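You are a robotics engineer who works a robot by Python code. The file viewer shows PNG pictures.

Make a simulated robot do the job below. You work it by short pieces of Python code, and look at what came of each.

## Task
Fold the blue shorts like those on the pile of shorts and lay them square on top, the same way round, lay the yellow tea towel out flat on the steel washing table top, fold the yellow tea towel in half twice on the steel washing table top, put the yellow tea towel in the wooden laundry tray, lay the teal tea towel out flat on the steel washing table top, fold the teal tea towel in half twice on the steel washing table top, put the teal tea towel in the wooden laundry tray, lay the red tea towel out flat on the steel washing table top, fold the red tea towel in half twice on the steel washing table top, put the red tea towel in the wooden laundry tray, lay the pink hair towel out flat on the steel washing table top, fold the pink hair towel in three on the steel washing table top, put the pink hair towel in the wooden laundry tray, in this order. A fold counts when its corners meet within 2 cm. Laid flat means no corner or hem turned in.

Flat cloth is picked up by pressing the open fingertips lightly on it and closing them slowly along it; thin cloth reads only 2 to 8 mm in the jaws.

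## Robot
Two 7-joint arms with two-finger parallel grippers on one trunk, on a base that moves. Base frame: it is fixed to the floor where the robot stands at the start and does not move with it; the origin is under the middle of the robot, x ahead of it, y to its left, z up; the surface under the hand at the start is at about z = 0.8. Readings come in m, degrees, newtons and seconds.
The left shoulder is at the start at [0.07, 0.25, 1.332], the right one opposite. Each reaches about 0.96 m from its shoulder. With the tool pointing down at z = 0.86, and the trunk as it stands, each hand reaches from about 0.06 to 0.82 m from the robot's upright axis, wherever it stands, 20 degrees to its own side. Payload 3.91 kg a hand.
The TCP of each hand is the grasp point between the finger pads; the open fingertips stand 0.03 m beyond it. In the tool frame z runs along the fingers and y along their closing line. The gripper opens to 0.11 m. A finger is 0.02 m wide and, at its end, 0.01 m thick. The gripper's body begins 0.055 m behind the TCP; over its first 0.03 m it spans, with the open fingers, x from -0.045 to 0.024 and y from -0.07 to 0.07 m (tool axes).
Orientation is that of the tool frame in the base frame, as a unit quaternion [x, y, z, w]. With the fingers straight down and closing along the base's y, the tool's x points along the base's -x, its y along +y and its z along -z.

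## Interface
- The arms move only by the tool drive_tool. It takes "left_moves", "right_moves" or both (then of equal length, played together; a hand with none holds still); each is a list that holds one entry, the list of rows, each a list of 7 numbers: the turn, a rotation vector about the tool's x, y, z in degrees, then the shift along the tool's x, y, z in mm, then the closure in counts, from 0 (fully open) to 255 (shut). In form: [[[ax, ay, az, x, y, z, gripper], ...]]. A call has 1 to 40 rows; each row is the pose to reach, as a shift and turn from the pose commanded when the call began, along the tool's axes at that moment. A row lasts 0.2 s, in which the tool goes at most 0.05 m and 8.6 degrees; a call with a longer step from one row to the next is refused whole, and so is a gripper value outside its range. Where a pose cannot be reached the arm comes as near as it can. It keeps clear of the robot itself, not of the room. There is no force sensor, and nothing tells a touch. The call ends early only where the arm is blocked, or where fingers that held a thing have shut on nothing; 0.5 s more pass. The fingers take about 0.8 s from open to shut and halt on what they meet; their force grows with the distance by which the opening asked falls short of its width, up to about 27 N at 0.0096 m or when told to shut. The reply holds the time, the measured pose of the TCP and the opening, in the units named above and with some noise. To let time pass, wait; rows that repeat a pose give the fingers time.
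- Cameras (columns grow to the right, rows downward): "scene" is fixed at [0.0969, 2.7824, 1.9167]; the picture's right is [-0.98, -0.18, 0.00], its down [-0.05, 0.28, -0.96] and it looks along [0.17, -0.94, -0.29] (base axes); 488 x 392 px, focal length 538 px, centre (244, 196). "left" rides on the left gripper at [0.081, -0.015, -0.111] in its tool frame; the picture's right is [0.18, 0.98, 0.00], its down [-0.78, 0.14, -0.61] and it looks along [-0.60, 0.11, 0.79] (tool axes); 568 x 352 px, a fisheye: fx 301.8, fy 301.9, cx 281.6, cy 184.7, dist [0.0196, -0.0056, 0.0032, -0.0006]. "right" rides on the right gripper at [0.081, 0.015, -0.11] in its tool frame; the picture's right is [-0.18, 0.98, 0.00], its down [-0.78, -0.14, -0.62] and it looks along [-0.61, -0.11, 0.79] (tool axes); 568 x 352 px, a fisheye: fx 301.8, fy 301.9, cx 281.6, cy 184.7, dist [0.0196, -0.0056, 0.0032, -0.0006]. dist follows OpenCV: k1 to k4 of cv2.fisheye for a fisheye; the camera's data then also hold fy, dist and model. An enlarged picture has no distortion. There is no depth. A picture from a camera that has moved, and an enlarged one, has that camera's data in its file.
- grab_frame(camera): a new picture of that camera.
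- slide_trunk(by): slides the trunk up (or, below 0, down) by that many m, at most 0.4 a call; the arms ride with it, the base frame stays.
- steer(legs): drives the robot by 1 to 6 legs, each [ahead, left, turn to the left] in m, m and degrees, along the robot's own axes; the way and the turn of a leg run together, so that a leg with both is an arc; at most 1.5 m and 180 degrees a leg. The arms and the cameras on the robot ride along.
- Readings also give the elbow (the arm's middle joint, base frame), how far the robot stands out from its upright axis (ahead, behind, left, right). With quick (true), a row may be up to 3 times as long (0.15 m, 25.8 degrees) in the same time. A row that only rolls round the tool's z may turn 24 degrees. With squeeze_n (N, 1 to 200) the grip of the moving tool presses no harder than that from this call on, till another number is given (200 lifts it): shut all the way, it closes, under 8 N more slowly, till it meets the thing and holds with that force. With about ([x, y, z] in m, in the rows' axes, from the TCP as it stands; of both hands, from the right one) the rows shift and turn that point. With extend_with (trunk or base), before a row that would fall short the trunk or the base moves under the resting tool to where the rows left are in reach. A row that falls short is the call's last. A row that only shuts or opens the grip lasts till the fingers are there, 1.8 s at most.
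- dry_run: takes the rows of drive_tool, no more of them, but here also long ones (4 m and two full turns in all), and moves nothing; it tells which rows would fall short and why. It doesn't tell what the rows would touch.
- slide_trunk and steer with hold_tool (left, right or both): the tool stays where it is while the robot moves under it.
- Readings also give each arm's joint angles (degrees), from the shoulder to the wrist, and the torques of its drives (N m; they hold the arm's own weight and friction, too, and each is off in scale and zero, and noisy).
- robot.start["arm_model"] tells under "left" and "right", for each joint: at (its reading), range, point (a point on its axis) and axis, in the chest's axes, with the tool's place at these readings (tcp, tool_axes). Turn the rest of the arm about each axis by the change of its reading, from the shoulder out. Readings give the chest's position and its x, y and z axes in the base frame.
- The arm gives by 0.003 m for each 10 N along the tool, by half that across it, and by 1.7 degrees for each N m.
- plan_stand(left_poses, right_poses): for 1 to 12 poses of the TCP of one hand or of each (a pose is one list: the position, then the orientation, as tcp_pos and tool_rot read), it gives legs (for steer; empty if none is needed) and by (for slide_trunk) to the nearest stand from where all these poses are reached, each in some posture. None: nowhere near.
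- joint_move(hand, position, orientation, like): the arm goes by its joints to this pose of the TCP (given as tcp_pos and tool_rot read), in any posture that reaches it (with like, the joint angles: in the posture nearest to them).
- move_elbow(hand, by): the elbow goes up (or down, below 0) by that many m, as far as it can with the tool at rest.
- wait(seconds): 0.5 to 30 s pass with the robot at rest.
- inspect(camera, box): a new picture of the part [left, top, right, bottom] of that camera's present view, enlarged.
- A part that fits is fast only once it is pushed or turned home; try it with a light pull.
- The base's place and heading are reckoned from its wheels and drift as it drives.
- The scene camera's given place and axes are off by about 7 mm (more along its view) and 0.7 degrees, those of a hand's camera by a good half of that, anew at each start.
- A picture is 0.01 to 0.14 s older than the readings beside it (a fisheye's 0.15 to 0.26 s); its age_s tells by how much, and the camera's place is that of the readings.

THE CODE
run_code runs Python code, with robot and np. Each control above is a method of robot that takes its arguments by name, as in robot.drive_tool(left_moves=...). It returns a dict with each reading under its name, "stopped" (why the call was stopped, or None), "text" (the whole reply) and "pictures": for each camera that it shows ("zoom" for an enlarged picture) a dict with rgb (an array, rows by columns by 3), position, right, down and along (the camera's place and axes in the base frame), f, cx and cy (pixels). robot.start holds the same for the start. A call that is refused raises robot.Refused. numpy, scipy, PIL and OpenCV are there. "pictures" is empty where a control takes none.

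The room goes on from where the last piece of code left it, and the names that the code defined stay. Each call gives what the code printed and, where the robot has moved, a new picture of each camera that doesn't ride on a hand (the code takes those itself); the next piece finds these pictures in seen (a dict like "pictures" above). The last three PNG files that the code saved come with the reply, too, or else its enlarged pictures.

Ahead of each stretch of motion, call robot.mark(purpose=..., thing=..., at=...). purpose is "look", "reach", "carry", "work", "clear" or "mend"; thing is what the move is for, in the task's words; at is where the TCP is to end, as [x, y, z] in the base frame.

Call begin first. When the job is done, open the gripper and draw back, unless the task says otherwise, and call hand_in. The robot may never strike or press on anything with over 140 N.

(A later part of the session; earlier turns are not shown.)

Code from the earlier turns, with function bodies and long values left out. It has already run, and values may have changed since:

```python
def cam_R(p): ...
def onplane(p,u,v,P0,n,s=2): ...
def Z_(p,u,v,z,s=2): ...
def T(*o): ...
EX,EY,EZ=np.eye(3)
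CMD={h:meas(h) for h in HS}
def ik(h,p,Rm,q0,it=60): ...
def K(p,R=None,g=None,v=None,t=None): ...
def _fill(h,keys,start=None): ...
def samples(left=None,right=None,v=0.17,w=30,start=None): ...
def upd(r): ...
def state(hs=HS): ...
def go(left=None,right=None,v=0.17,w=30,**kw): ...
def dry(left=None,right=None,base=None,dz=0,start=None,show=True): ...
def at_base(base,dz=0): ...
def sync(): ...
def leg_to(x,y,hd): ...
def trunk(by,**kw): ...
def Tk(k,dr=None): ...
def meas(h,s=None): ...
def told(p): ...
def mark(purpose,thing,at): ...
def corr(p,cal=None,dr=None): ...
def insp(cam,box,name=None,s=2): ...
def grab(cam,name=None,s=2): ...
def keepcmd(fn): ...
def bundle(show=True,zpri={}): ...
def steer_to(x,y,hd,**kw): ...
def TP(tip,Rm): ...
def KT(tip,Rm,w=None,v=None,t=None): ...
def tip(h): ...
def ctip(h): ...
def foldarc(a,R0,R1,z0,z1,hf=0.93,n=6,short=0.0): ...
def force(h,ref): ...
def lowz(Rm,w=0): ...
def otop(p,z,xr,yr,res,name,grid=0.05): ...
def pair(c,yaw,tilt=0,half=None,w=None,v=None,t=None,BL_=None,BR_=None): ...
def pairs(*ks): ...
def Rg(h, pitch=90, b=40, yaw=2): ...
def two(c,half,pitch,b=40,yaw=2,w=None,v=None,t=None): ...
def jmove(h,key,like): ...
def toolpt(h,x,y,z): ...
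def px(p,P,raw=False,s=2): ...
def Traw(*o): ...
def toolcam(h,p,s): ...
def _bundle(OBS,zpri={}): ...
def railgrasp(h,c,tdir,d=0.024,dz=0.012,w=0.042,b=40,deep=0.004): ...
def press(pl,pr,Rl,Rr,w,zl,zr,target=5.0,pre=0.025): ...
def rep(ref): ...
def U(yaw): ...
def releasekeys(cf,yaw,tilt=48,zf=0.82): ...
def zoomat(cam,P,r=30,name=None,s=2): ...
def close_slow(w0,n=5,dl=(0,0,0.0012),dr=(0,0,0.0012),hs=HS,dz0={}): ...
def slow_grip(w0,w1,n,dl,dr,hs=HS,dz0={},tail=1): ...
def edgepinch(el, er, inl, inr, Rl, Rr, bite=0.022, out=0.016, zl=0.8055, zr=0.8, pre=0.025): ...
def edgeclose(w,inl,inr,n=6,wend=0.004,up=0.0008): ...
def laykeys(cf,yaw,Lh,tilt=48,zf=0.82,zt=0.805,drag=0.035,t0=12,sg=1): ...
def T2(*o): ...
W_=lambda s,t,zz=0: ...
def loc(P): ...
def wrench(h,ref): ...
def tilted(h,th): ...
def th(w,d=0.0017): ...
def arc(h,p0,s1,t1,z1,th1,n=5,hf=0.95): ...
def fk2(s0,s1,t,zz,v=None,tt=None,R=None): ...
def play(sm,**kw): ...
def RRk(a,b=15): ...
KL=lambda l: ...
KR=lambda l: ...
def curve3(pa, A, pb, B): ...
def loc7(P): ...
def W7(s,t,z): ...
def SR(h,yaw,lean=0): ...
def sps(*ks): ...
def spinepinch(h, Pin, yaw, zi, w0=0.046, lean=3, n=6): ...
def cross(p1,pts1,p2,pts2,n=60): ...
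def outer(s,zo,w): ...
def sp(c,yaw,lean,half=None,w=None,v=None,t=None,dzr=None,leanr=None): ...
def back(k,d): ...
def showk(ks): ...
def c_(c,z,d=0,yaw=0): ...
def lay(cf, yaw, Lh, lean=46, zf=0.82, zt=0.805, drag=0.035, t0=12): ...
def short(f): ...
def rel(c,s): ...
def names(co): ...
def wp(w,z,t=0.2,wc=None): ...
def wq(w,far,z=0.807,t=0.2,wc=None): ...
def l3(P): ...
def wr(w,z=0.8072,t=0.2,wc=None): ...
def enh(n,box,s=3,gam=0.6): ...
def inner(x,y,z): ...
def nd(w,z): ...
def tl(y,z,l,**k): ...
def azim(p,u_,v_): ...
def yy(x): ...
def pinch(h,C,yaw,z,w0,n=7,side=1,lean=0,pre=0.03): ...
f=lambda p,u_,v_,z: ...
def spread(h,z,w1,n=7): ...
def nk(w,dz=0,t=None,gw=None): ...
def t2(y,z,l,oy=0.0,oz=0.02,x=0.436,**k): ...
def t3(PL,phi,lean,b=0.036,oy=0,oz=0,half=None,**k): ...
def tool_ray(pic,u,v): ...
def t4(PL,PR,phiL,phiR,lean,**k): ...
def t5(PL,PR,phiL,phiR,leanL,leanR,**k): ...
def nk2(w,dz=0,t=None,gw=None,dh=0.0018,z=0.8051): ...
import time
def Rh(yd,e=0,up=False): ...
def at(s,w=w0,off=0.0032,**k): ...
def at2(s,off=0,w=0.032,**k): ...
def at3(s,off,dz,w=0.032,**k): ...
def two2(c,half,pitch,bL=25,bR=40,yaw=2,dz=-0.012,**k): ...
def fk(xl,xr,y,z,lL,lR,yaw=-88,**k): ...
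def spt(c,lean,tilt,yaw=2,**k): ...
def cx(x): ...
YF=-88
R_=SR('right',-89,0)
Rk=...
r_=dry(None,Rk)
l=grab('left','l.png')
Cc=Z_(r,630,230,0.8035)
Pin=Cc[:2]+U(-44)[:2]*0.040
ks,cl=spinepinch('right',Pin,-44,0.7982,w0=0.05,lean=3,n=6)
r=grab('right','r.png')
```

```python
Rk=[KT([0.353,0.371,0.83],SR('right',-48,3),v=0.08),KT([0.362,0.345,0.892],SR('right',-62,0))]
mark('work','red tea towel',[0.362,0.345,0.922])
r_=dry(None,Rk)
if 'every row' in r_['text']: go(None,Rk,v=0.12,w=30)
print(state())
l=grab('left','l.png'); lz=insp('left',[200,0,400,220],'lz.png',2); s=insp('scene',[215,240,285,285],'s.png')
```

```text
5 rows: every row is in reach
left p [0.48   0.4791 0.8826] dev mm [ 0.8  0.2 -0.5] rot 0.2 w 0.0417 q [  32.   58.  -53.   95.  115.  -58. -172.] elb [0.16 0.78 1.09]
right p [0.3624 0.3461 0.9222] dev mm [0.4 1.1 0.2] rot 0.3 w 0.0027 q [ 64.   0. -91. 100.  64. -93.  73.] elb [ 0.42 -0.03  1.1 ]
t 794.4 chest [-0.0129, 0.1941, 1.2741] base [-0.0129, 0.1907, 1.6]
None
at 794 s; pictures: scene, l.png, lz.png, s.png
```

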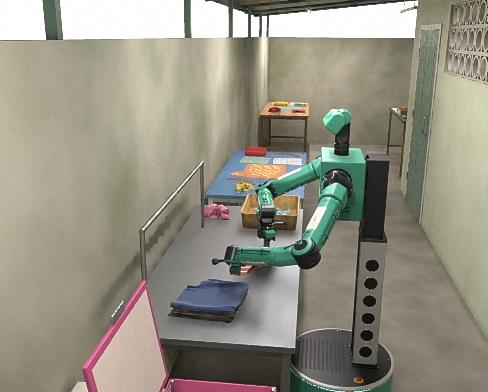

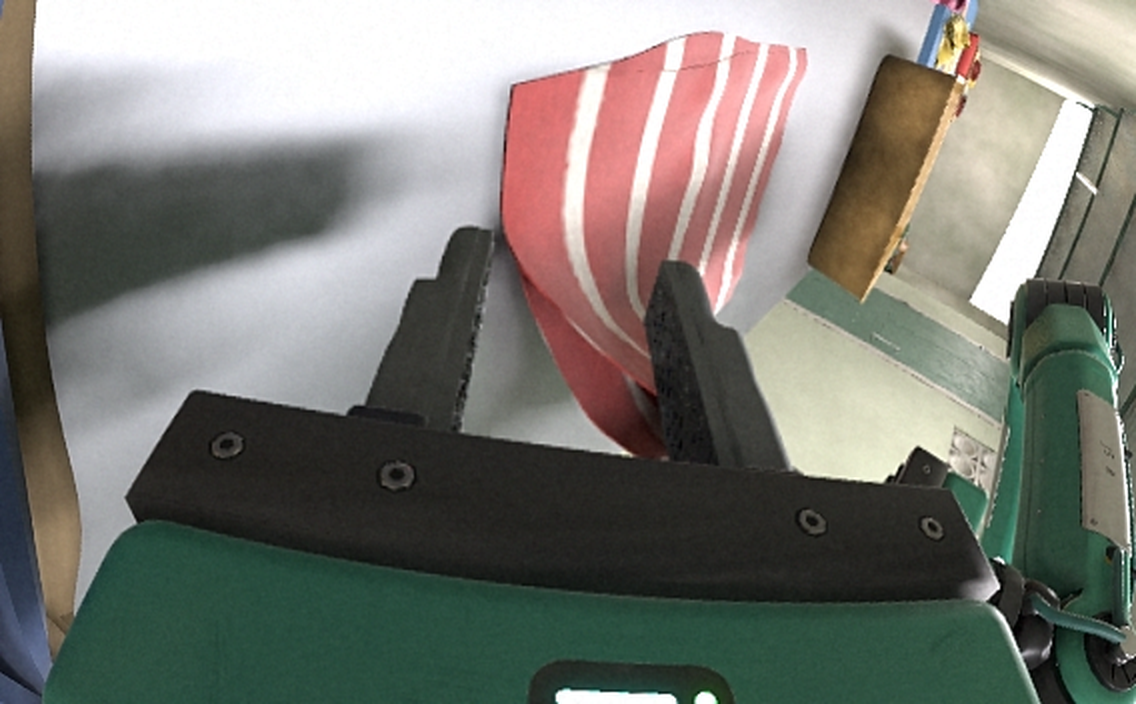

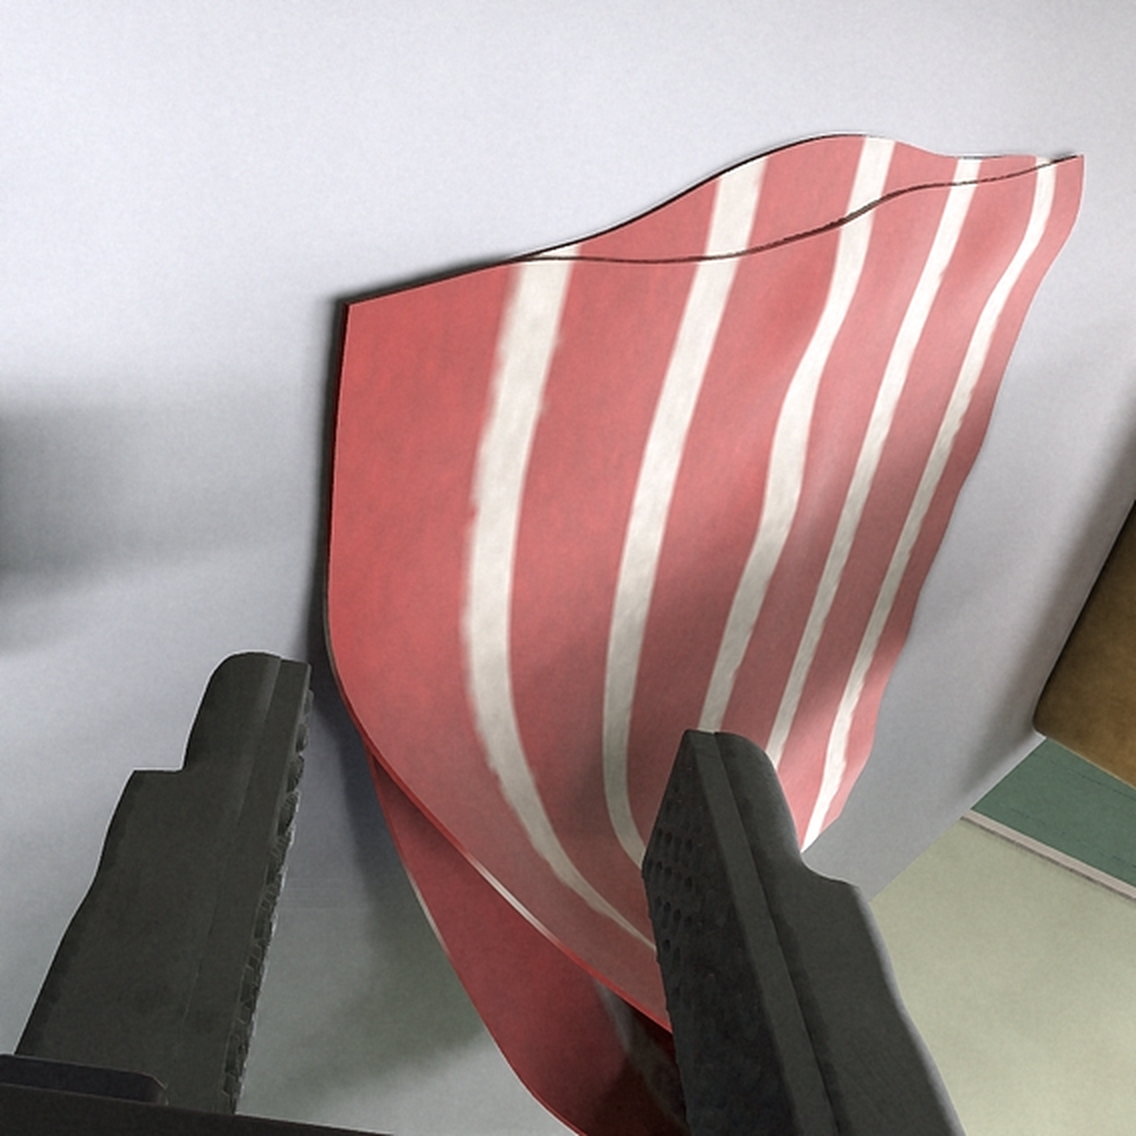

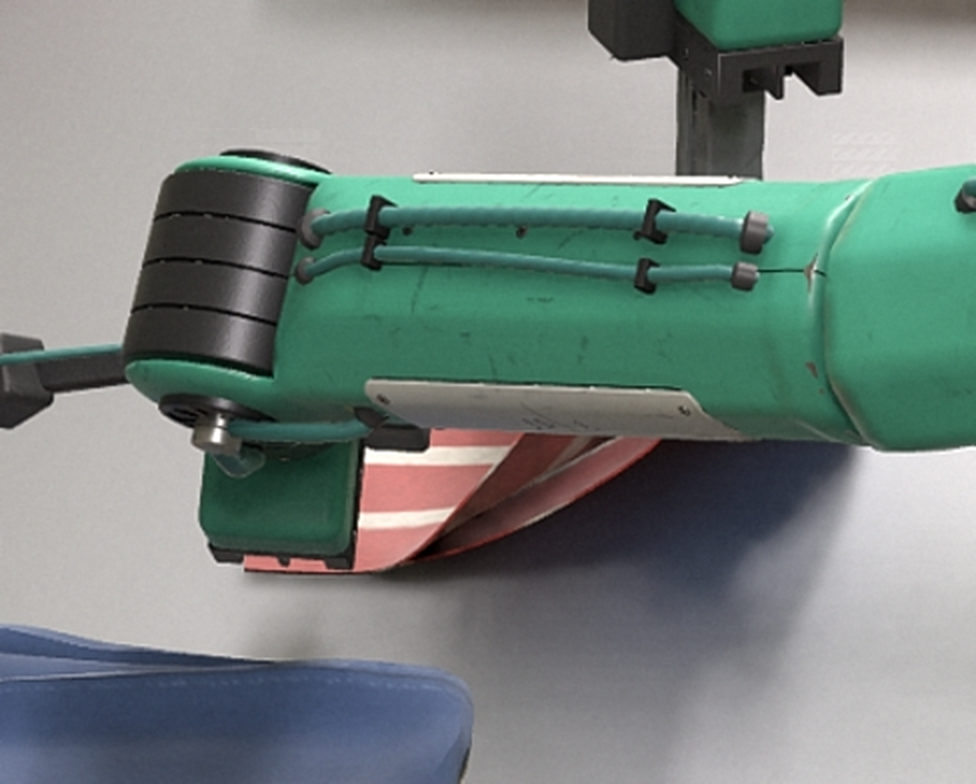

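```python
def curve_match(pa,pts,pb,curve):
    cv=np.array(curve,float); t=np.linspace(0,len(cv)-1,200); C=np.column_stack([np.interp(t,np.arange(len(cv)),cv[:,i]) for i in (0,1)])
    out=[]
    for p_ in pts:
        res=[T((pa,p_[0],p_[1]),(pb,c[0],c[1])) for c in C]; i=int(np.argmin([x[1][0] for x in res])); out.append(res[i][0]); print(p_,np.round(res[i][0],4),res[i][1],np.round(C[i]))
    return out
print('H+',Z_(lz,347,303,0.8085),T((lz,347,303),(s,245,571)),'H-',Z_(lz,1082,156,0.809))
print('flat',Z_(lz,328,600,0.8085))
_=curve_match(lz,[(378,775),(405,865),(440,945),(485,1025),(530,1090)],s,[(380,572),(415,563),(480,545),(560,512),(610,480),(660,438)])
_=curve_match(lz,[(335,660),(378,765),(470,868),(560,950),(665,1025)],s,[(360,570),(400,564),(430,540),(470,495),(522,437)])
print('far side',[np.round(Z_(lz,*p_,0.808),3) for p_ in [(1060,250),(965,480),(875,720),(840,810)]])
```

```text
H+ [0.5152 0.4243 0.8085] (array([0.522 , 0.4403, 0.8153]), [0.0063, 0.0063]) H- [0.5518 0.0982 0.809 ]
flat [0.4721 0.4195 0.8085]
(378, 775) [0.4395 0.4062 0.8144] [0.0001, 0.0001] [507. 534.]
(405, 865) [0.423  0.4028 0.8216] [0.0, 0.0] [555. 514.]
(440, 945) [0.4087 0.3997 0.8309] [0.0, 0.0] [597. 488.]
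(485, 1025) [0.3947 0.3962 0.8425] [0.0001, 0.0001] [639. 456.]
(530, 1090) [0.387  0.3976 0.8533] [0.0027, 0.0027] [660. 438.]
(335, 660) [0.4665 0.4256 0.8164] [0.0, 0.0] [422. 547.]
(378, 765) [0.4557 0.4289 0.8302] [0.0, 0.0] [451. 516.]
(470, 868) [0.442  0.421  0.8455] [0.0001, 0.0001] [494. 468.]
(560, 950) [0.4327 0.4162 0.8592] [0.0031, 0.0031] [522. 437.]
(665, 1025) [0.4325 0.425  0.8732] [0.0124, 0.0124] [522. 437.]
far side [array([0.527, 0.076, 0.808]), array([0.454, 0.078, 0.808]), array([0.358, 0.066, 0.808]), array([0.315, 0.062, 0.808])]
at 794 s; pictures: none, as the robot has not moved
```

```python
def lk(P,w,lean=55,yaw=YF,gw=None,**k):
    n=U(yaw)*np.cos(np.radians(lean))+EZ*np.sin(np.radians(lean))
    return KT(np.array(P,float)+n*w/2,SR('left',yaw,lean),w=w if gw is None else gw,**k)
Lk=[lk([0.43,0.44,0.818],0.085)]
Rk=[KT([0.36,0.328,0.912],SR('right',-72,-18))]
r_=dry(Lk+[lk([0.415,0.365,0.8145],0.085),lk([0.48,0.39,0.8145],0.05)],Rk*3)
```

```text
8 rows: every row is in reach
at 794 s; pictures: scene
```

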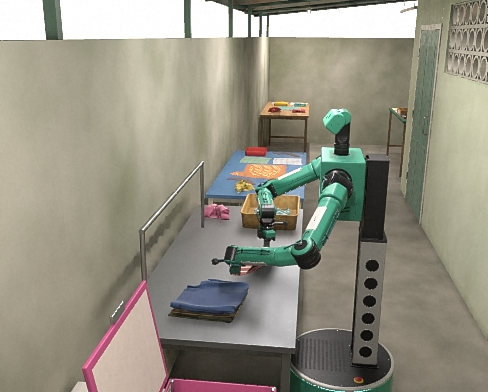

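```python
print('pile',Z_(l,37,150,0.81),Z_(l,80,560,0.81),Z_(l,45,640,0.86))
Lk=[lk([0.445,0.445,0.828],0.09,lean=50)]
mark('reach','red tea towel',[0.445,0.44,0.88])
go(Lk,Rk,v=0.1,w=30)
print(state())
l=grab('left','l.png'); lz=insp('left',[190,10,400,220],'lz.png',2); s=insp('scene',[215,235,285,285],'s.png')
```

```text
pile [0.5179 0.5639 0.81  ] [0.4134 0.5859 0.81  ] [0.4546 0.5968 0.86  ]
left p [0.4455 0.4393 0.8816] dev mm [ 0.3  0.2 -0.2] rot 0.4 w 0.0901 q [  31.   60.  -56.  104.  108.  -52. -163.] elb [0.16 0.78 1.09]
right p [0.3624 0.3202 0.9401] dev mm [-0.4  1.  -0.4] rot 0.2 w 0.0027 q [ 58.  12. -82. 109.  64. -82.  77.] elb [ 0.4  -0.11  1.07]
t 795.7 chest [-0.0133, 0.1935, 1.274] base [-0.0129, 0.1908, 1.6]
None
at 796 s; pictures: scene, l.png, lz.png, s.png
```

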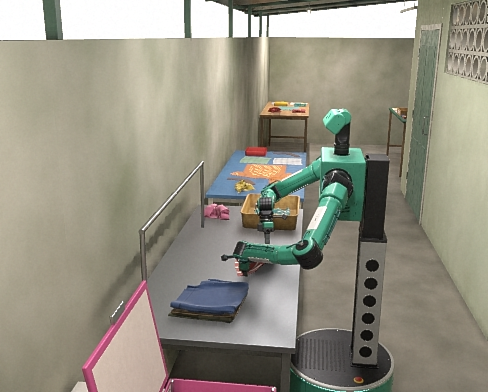

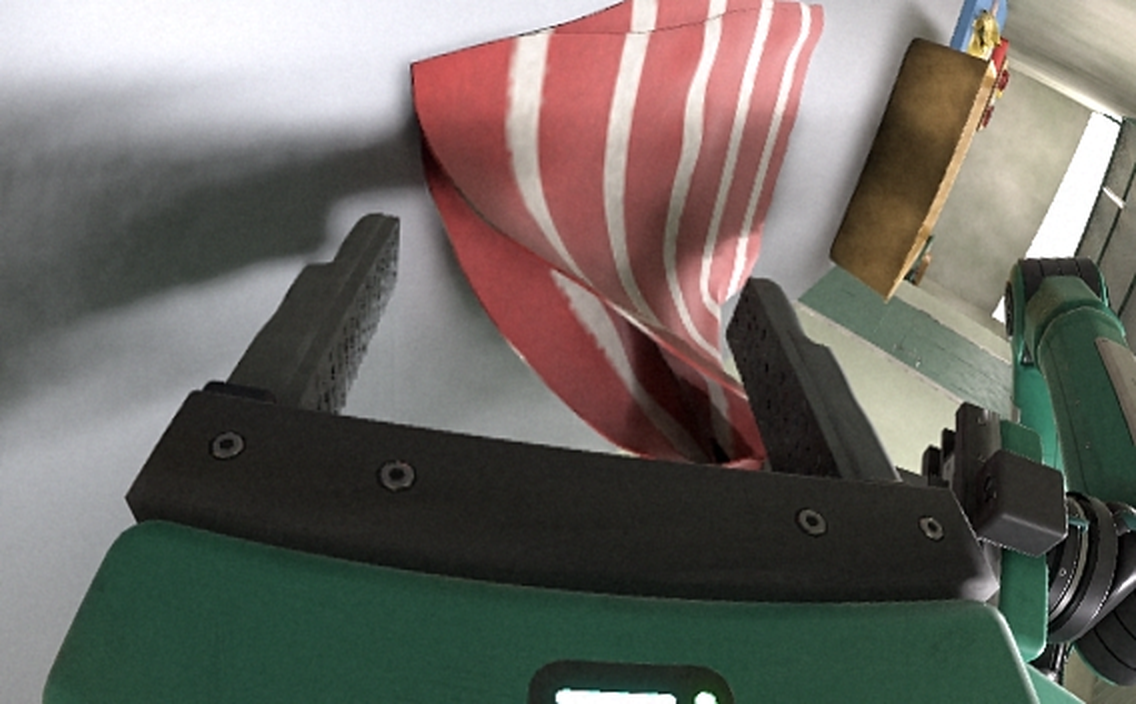

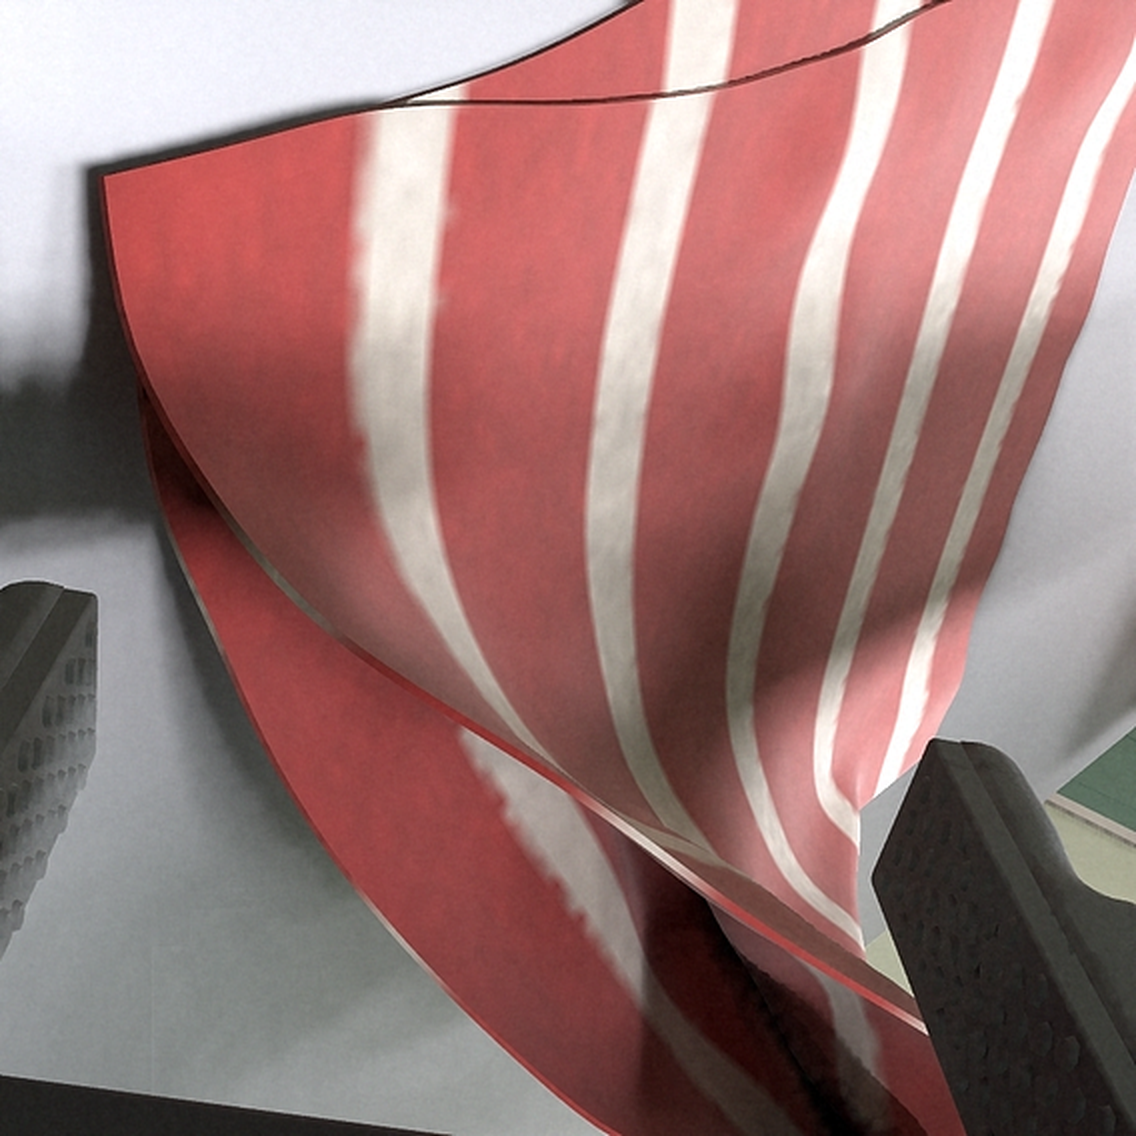

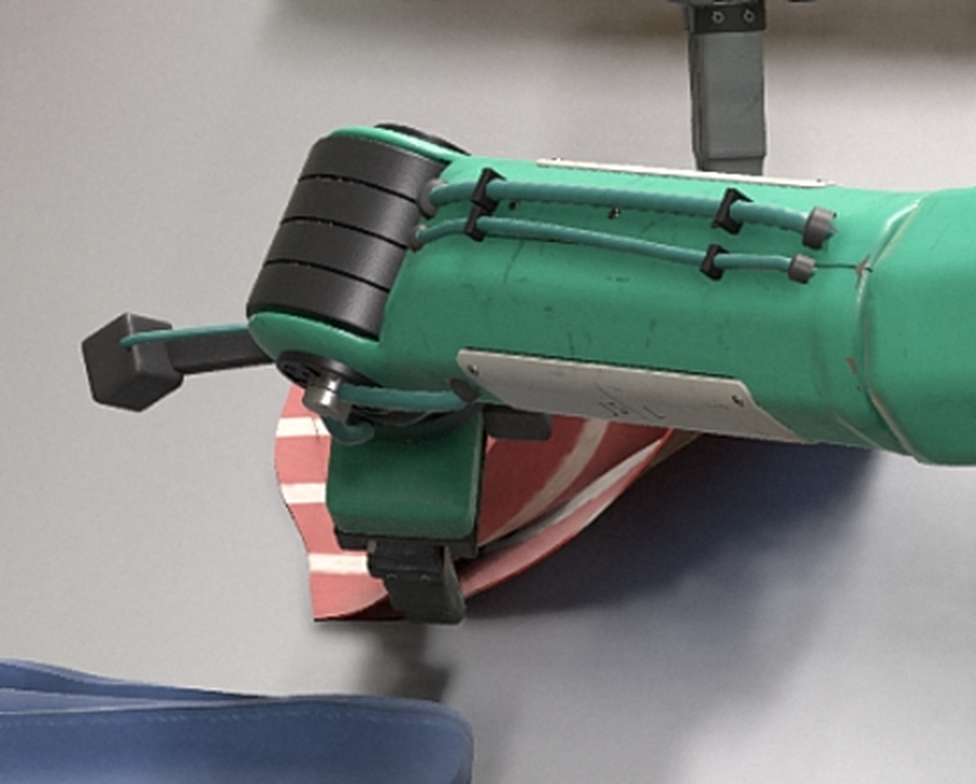

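```python
Hp=Z_(lz,105,177,0.8095); print('H+',Hp)
def proj2(pic,X):
    q=corr(pic); d=cam_R(q)@(np.array(X)-q['position']); return np.array([(q['cx']+q['f']*d[0]/d[2]+0.5)*2-0.5,(q['cy']+q.get('fy',q['f'])*d[1]/d[2]+0.5)*2-0.5])
off=proj2(s,Hp)-np.array([315,619]); print(off)
cv=np.array([(400,615),(470,596),(520,572),(570,540),(620,490),(672,428),(720,370)])+off
_=curve_match(lz,[(165,520),(220,650),(280,775),(360,890),(470,1020),(580,1130)],s,cv)
print('H-',Z_(l,822,6,0.809))
```

```text
H+ [0.4888 0.4336 0.8095]
[ 40.1724 -13.9684]
(165, 520) [0.4528 0.4249 0.8118] [0.0, 0.0] [461. 595.]
(220, 650) [0.4357 0.4174 0.8152] [0.0001, 0.0001] [513. 581.]
(280, 775) [0.4192 0.4114 0.8229] [0.0001, 0.0001] [563. 556.]
(360, 890) [0.4024 0.4026 0.8331] [0.0002, 0.0002] [614. 522.]
(470, 1020) [0.3847 0.3929 0.851 ] [0.0, 0.0] [669. 466.]
(580, 1130) [0.3693 0.3826 0.8694] [0.0, 0.0] [717. 408.]
H- [0.5497 0.1157 0.809 ]
at 796 s; pictures: none, as the robot has not moved
```

```python
yy=-71
Lk=[lk([0.401,0.428,0.819],0.09,50,yy),lk([0.412,0.385,0.8145],0.09,50,yy,v=0.07),lk([0.442,0.393,0.8145],0.075,51,yy,v=0.06),lk([0.468,0.401,0.8145],0.045,52,yy,v=0.06)]
r_=dry(Lk)
mark('reach','red tea towel',[0.47,0.41,0.85])
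if 'every row' in r_['text']: go(Lk,None,v=0.1,w=30)
print(state())
l=grab('left','l.png'); lz=insp('left',[190,30,390,230],'lz.png',2); s=insp('scene',[215,235,285,285],'s.png')
```

```text
12 rows: every row is in reach
left p [0.466  0.4108 0.8506] dev mm [ 1.2  0.6 -0.1] rot 0.2 w 0.0449 q [  28.   57.  -58.  105.   96.  -35. -146.] elb [0.16 0.77 1.07]
right p [0.3631 0.3202 0.9401] dev mm [ 0.3  1.  -0.4] rot 0.3 w 0.0027 q [ 58.  12. -82. 109.  64. -82.  76.] elb [ 0.4  -0.11  1.07]
t 798.5 chest [-0.0132, 0.1938, 1.2738] base [-0.0129, 0.1907, 1.6]
None
at 799 s; pictures: scene, l.png, lz.png, s.png
```

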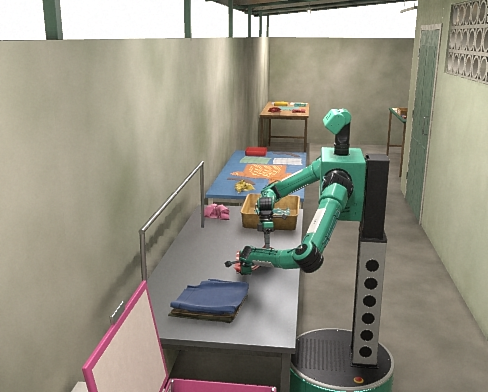

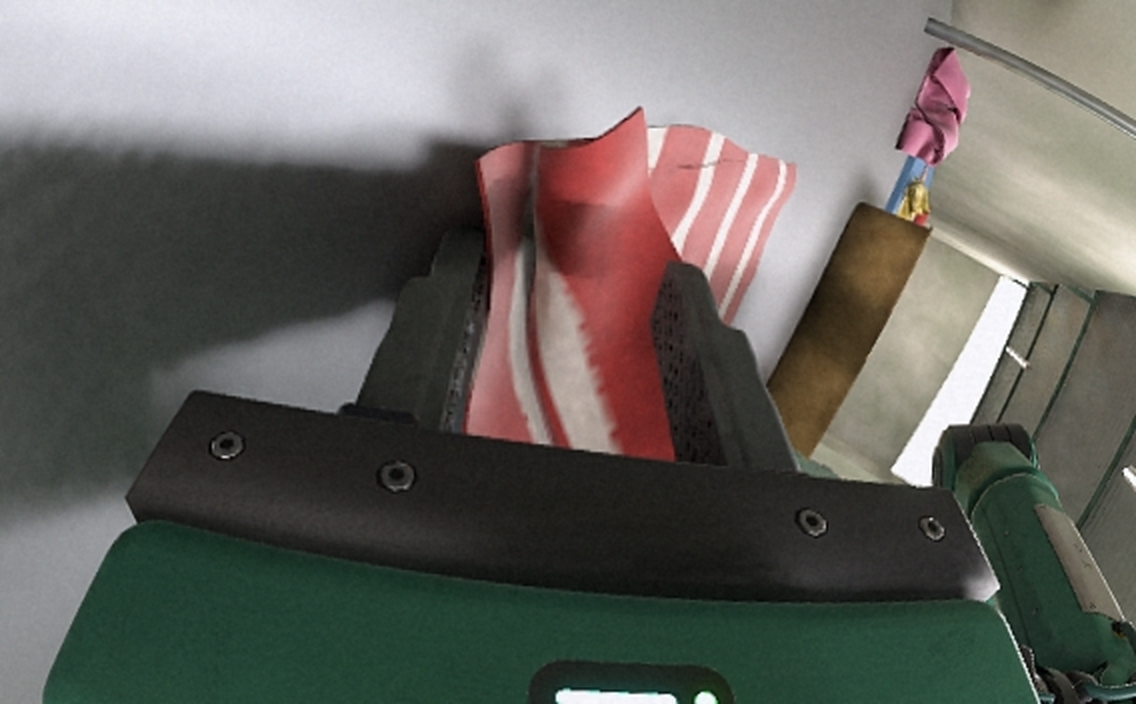

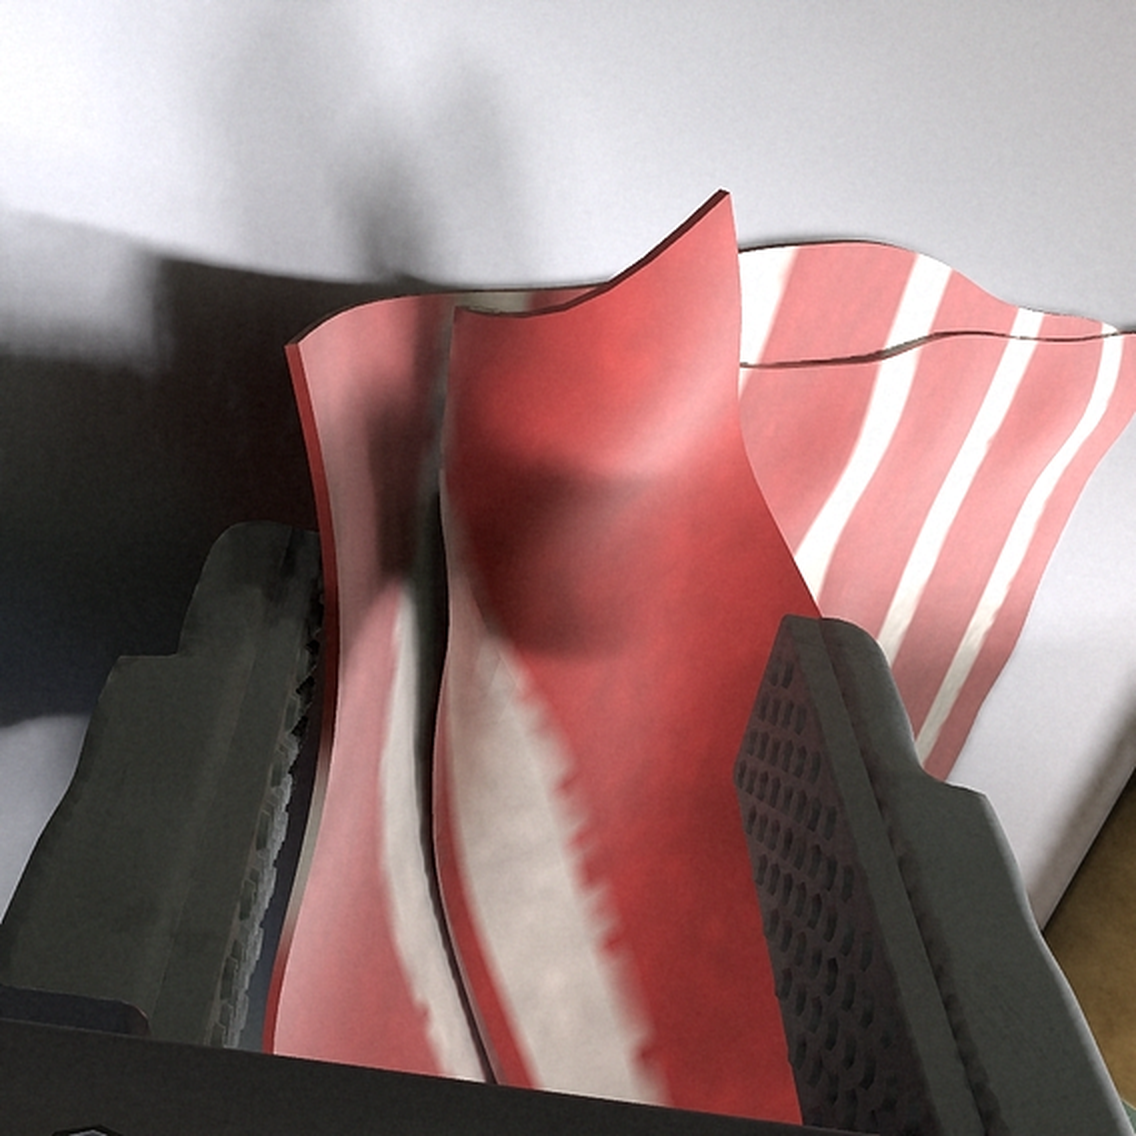

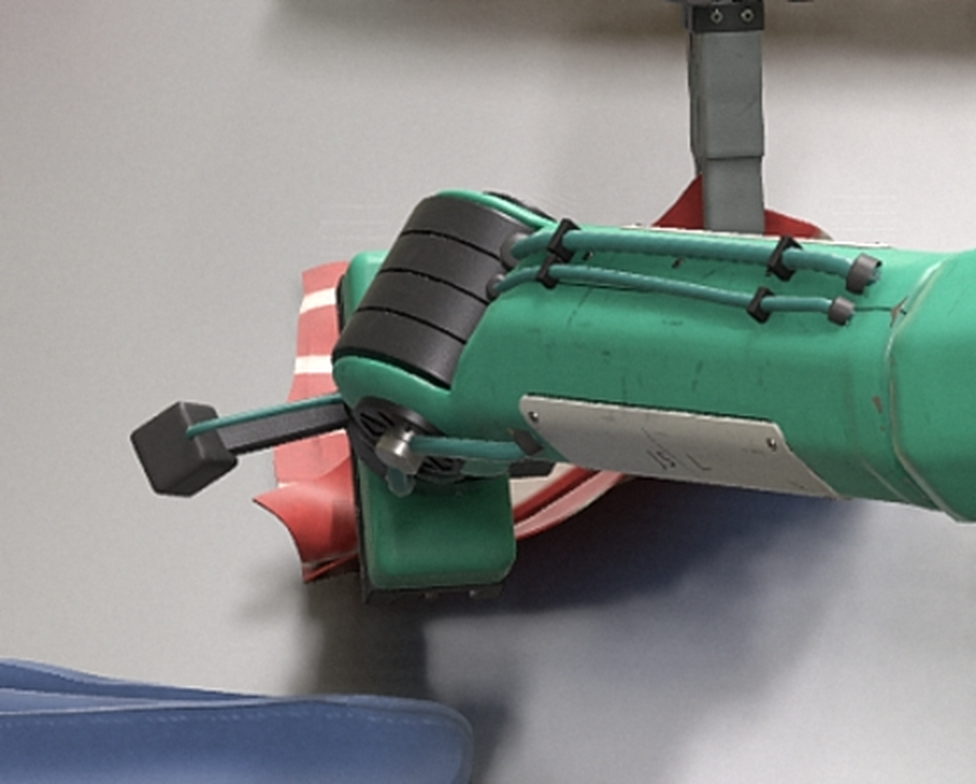

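```python
mark('mend','red tea towel',[0.47,0.40,0.87])
go([lk([0.468,0.401,0.8145],0.10,52,yy,t=0.8)],None,v=0.1,w=30)
print(state())
l=grab('left','l.png'); lz=insp('left',[170,30,400,230],'lz.png',2); r=grab('right','r.png')
```

```text
left p [0.4715 0.3952 0.8722] dev mm [ 1.2  0.9 -0.2] rot 0.2 w 0.1006 q [  30.   56.  -59.  107.   93.  -36. -140.] elb [0.16 0.77 1.07]
right p [0.3632 0.3203 0.9402] dev mm [ 0.4  1.1 -0.3] rot 0.3 w 0.0027 q [ 58.  12. -82. 109.  64. -83.  76.] elb [ 0.4  -0.11  1.07]
t 800.1 chest [-0.0131, 0.1937, 1.2737] base [-0.0129, 0.1908, 1.6]
None
at 802 s; pictures: scene, l.png, lz.png, r.png
```

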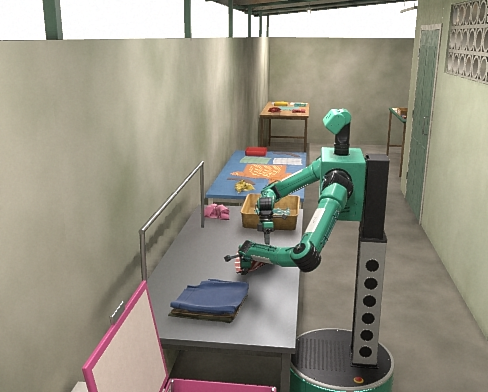

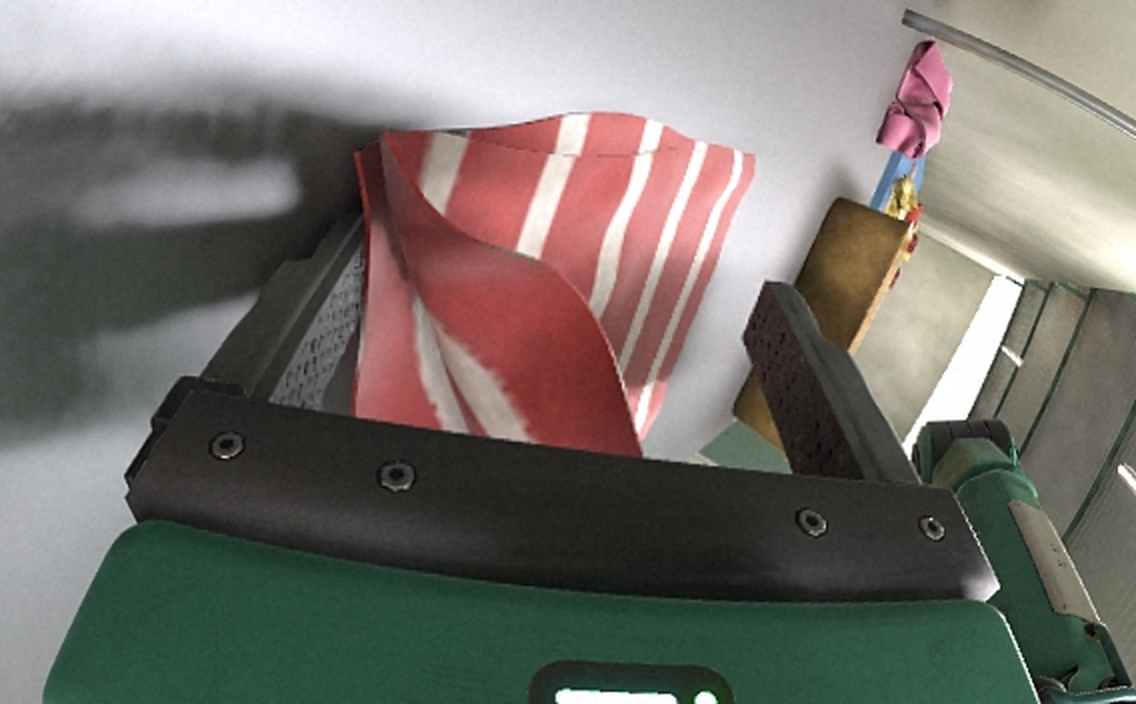

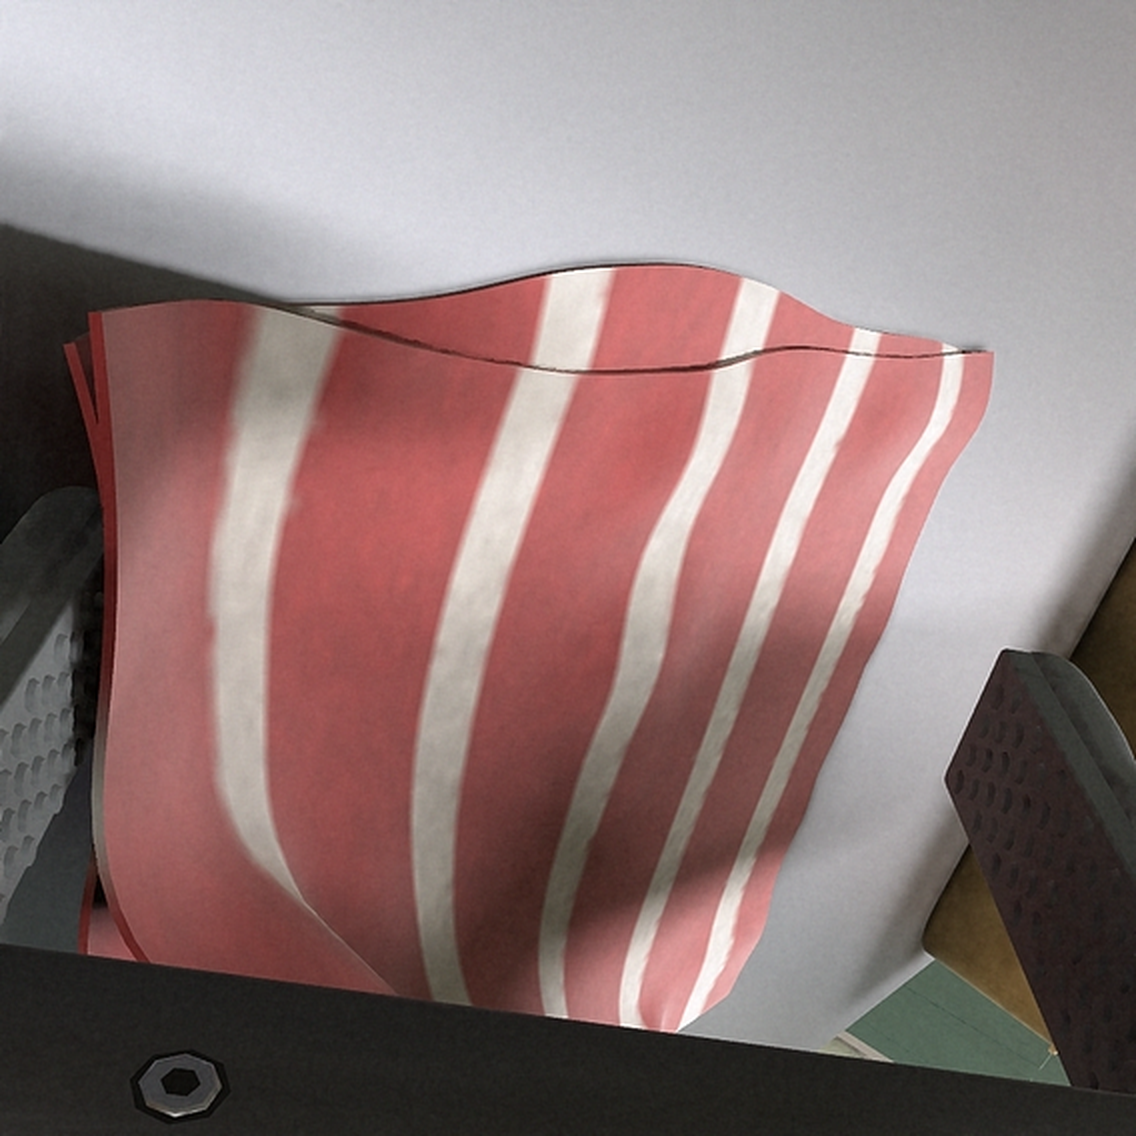

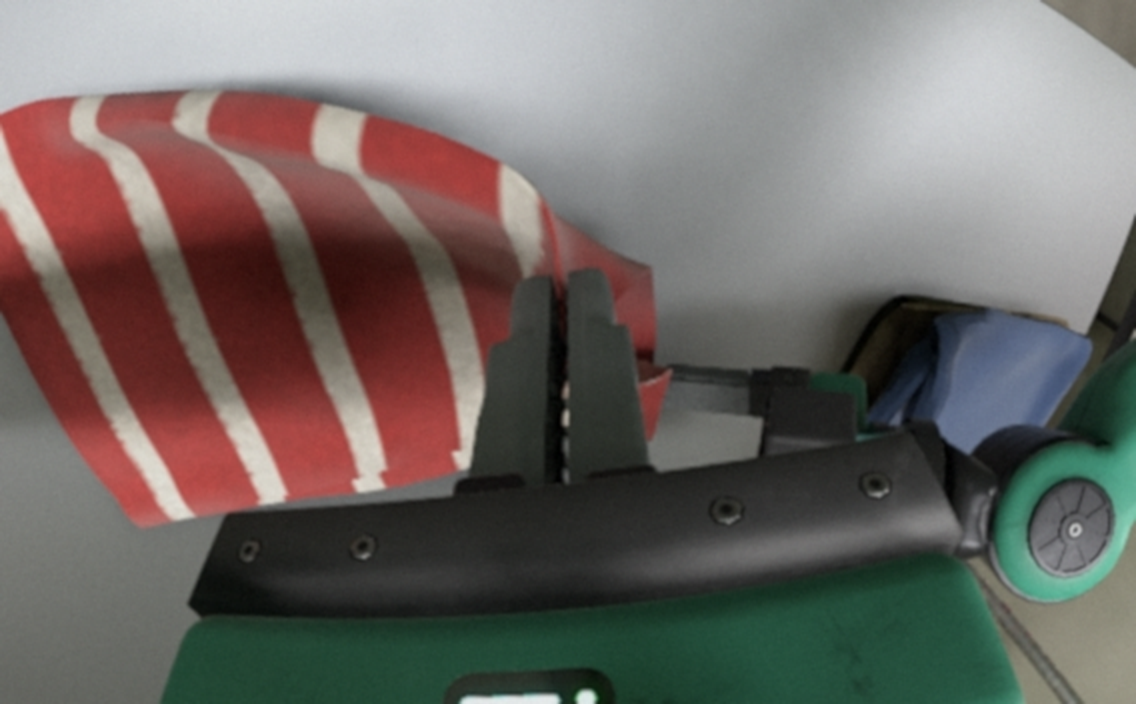

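```python
time.sleep(1.5)
lz=insp('left',[130,50,250,220],'lz.png',2); l=grab('left','l.png')
pL,RL=CMD['left']; pm,Rm_=meas('left')
def onpad(pic,u_,v_,yy_): return np.round(Rm_.T@(onplane(pic,u_,v_,pm+yy_*Rm_[:,1],Rm_[:,1])-pm),4)
for p_ in [(355,152),(384,131),(372,230),(372,260),(366,320),(360,380)]: print(p_,onpad(l,p_[0],p_[1],-0.048),onpad(l,p_[0],p_[1],-0.044))
```

```text
(355, 152) [ 0.0363 -0.048  -0.0038] [ 0.0409 -0.044  -0.0168]
(384, 131) [ 0.0345 -0.048   0.0169] [ 0.0393 -0.044   0.0014]
(372, 230) [ 0.0139 -0.048   0.0098] [ 0.0212 -0.044  -0.0048]
(372, 260) [ 0.0062 -0.048   0.0102] [ 0.0145 -0.044  -0.0045]
(366, 320) [-0.0067 -0.048   0.0048] [ 0.0032 -0.044  -0.0093]
(360, 380) [-0.0192 -0.048  -0.0019] [-0.0078 -0.044  -0.0151]
at 802 s; pictures: lz.png, l.png
```

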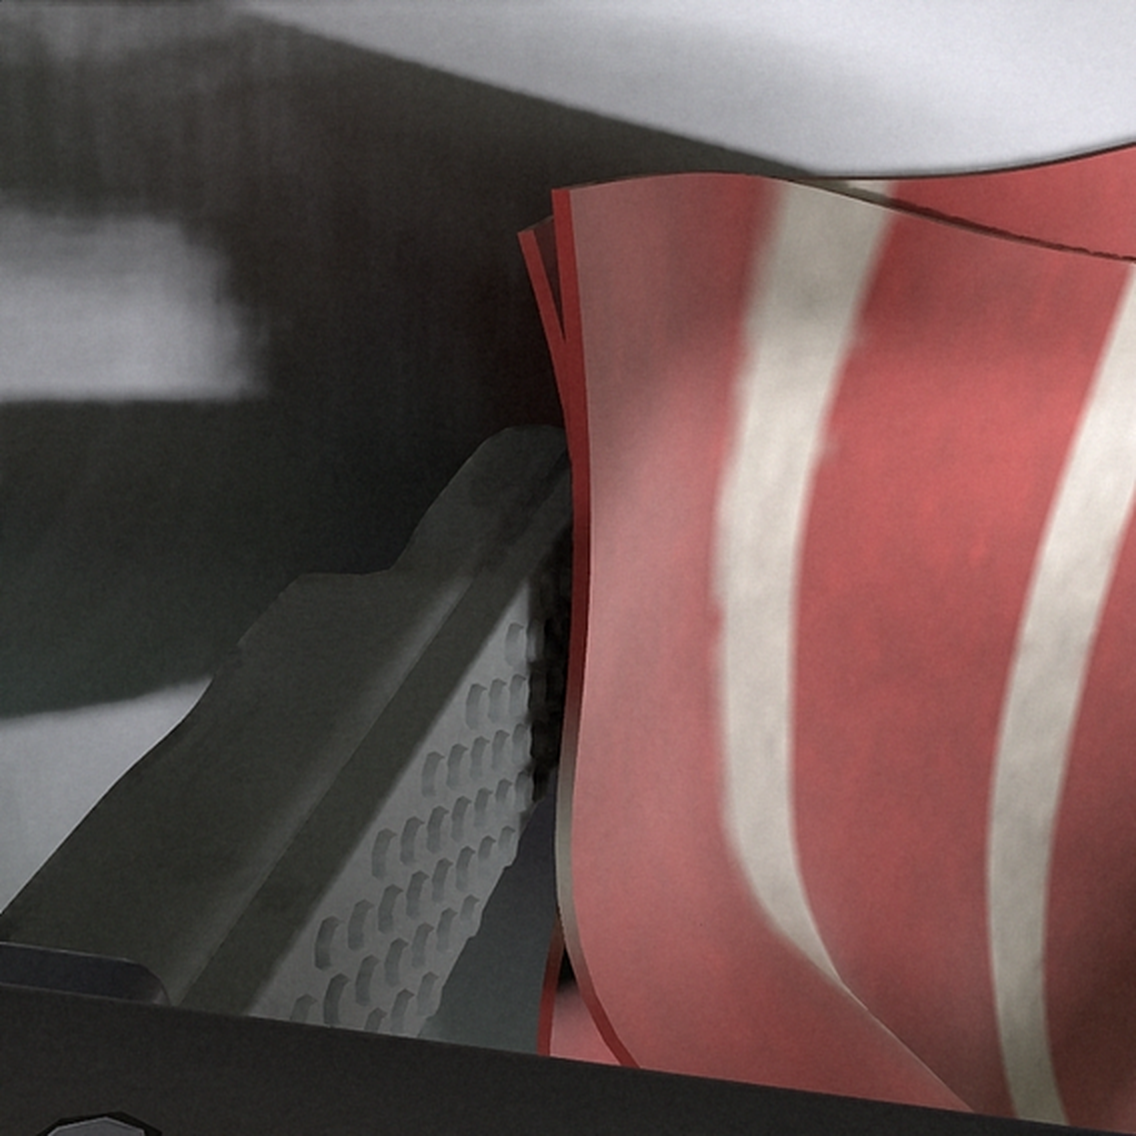

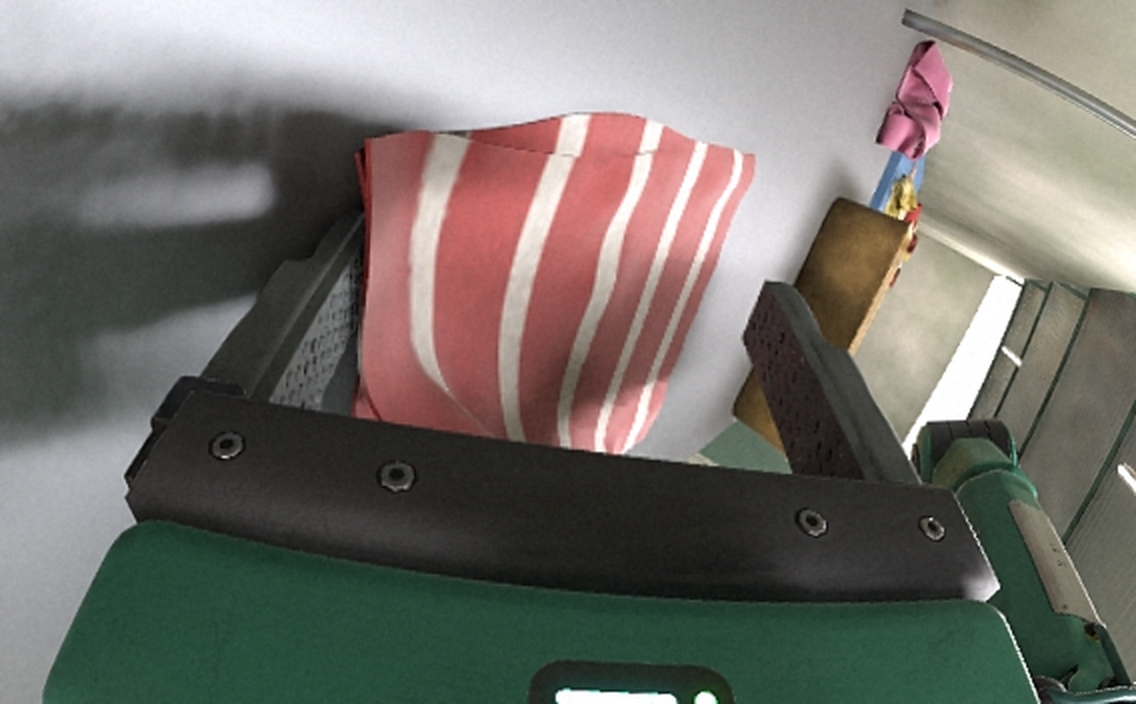

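```python
mark('reach','red tea towel',[0.466,0.425,0.837])
go([lk([0.473,0.402,0.8155],0.03,52,yy,t=0.8),lk([0.473,0.402,0.8175],0.002,52,yy,gw=0.0,t=0.6),lk([0.473,0.402,0.8215],0.002,52,yy,gw=0.0,t=0.2)],None,v=0.1,w=30)
print(state())
l=grab('left','l.png'); lz=insp('left',[200,30,400,230],'lz.png',2)
for nm,pic,p_,z_ in [('H-r',r,(140,527),0.804)]: print(nm,Z_(pic,*p_,z_))
```

```text
left p [0.4661 0.4241 0.8396] dev mm [ 0.6  0.4 -1.2] rot 0.3 w 0.0027 q [  26.   57.  -57.  103.   99.  -35. -150.] elb [0.15 0.77 1.07]
right p [0.3631 0.3202 0.9401] dev mm [ 0.3  1.  -0.4] rot 0.3 w 0.0027 q [ 58.  12. -82. 109.  64. -82.  76.] elb [ 0.4  -0.11  1.07]
t 803.7 chest [-0.0133, 0.1938, 1.2738] base [-0.0129, 0.1907, 1.6]
None
H-r [0.5466 0.126  0.804 ]
at 804 s; pictures: scene, l.png, lz.png
```

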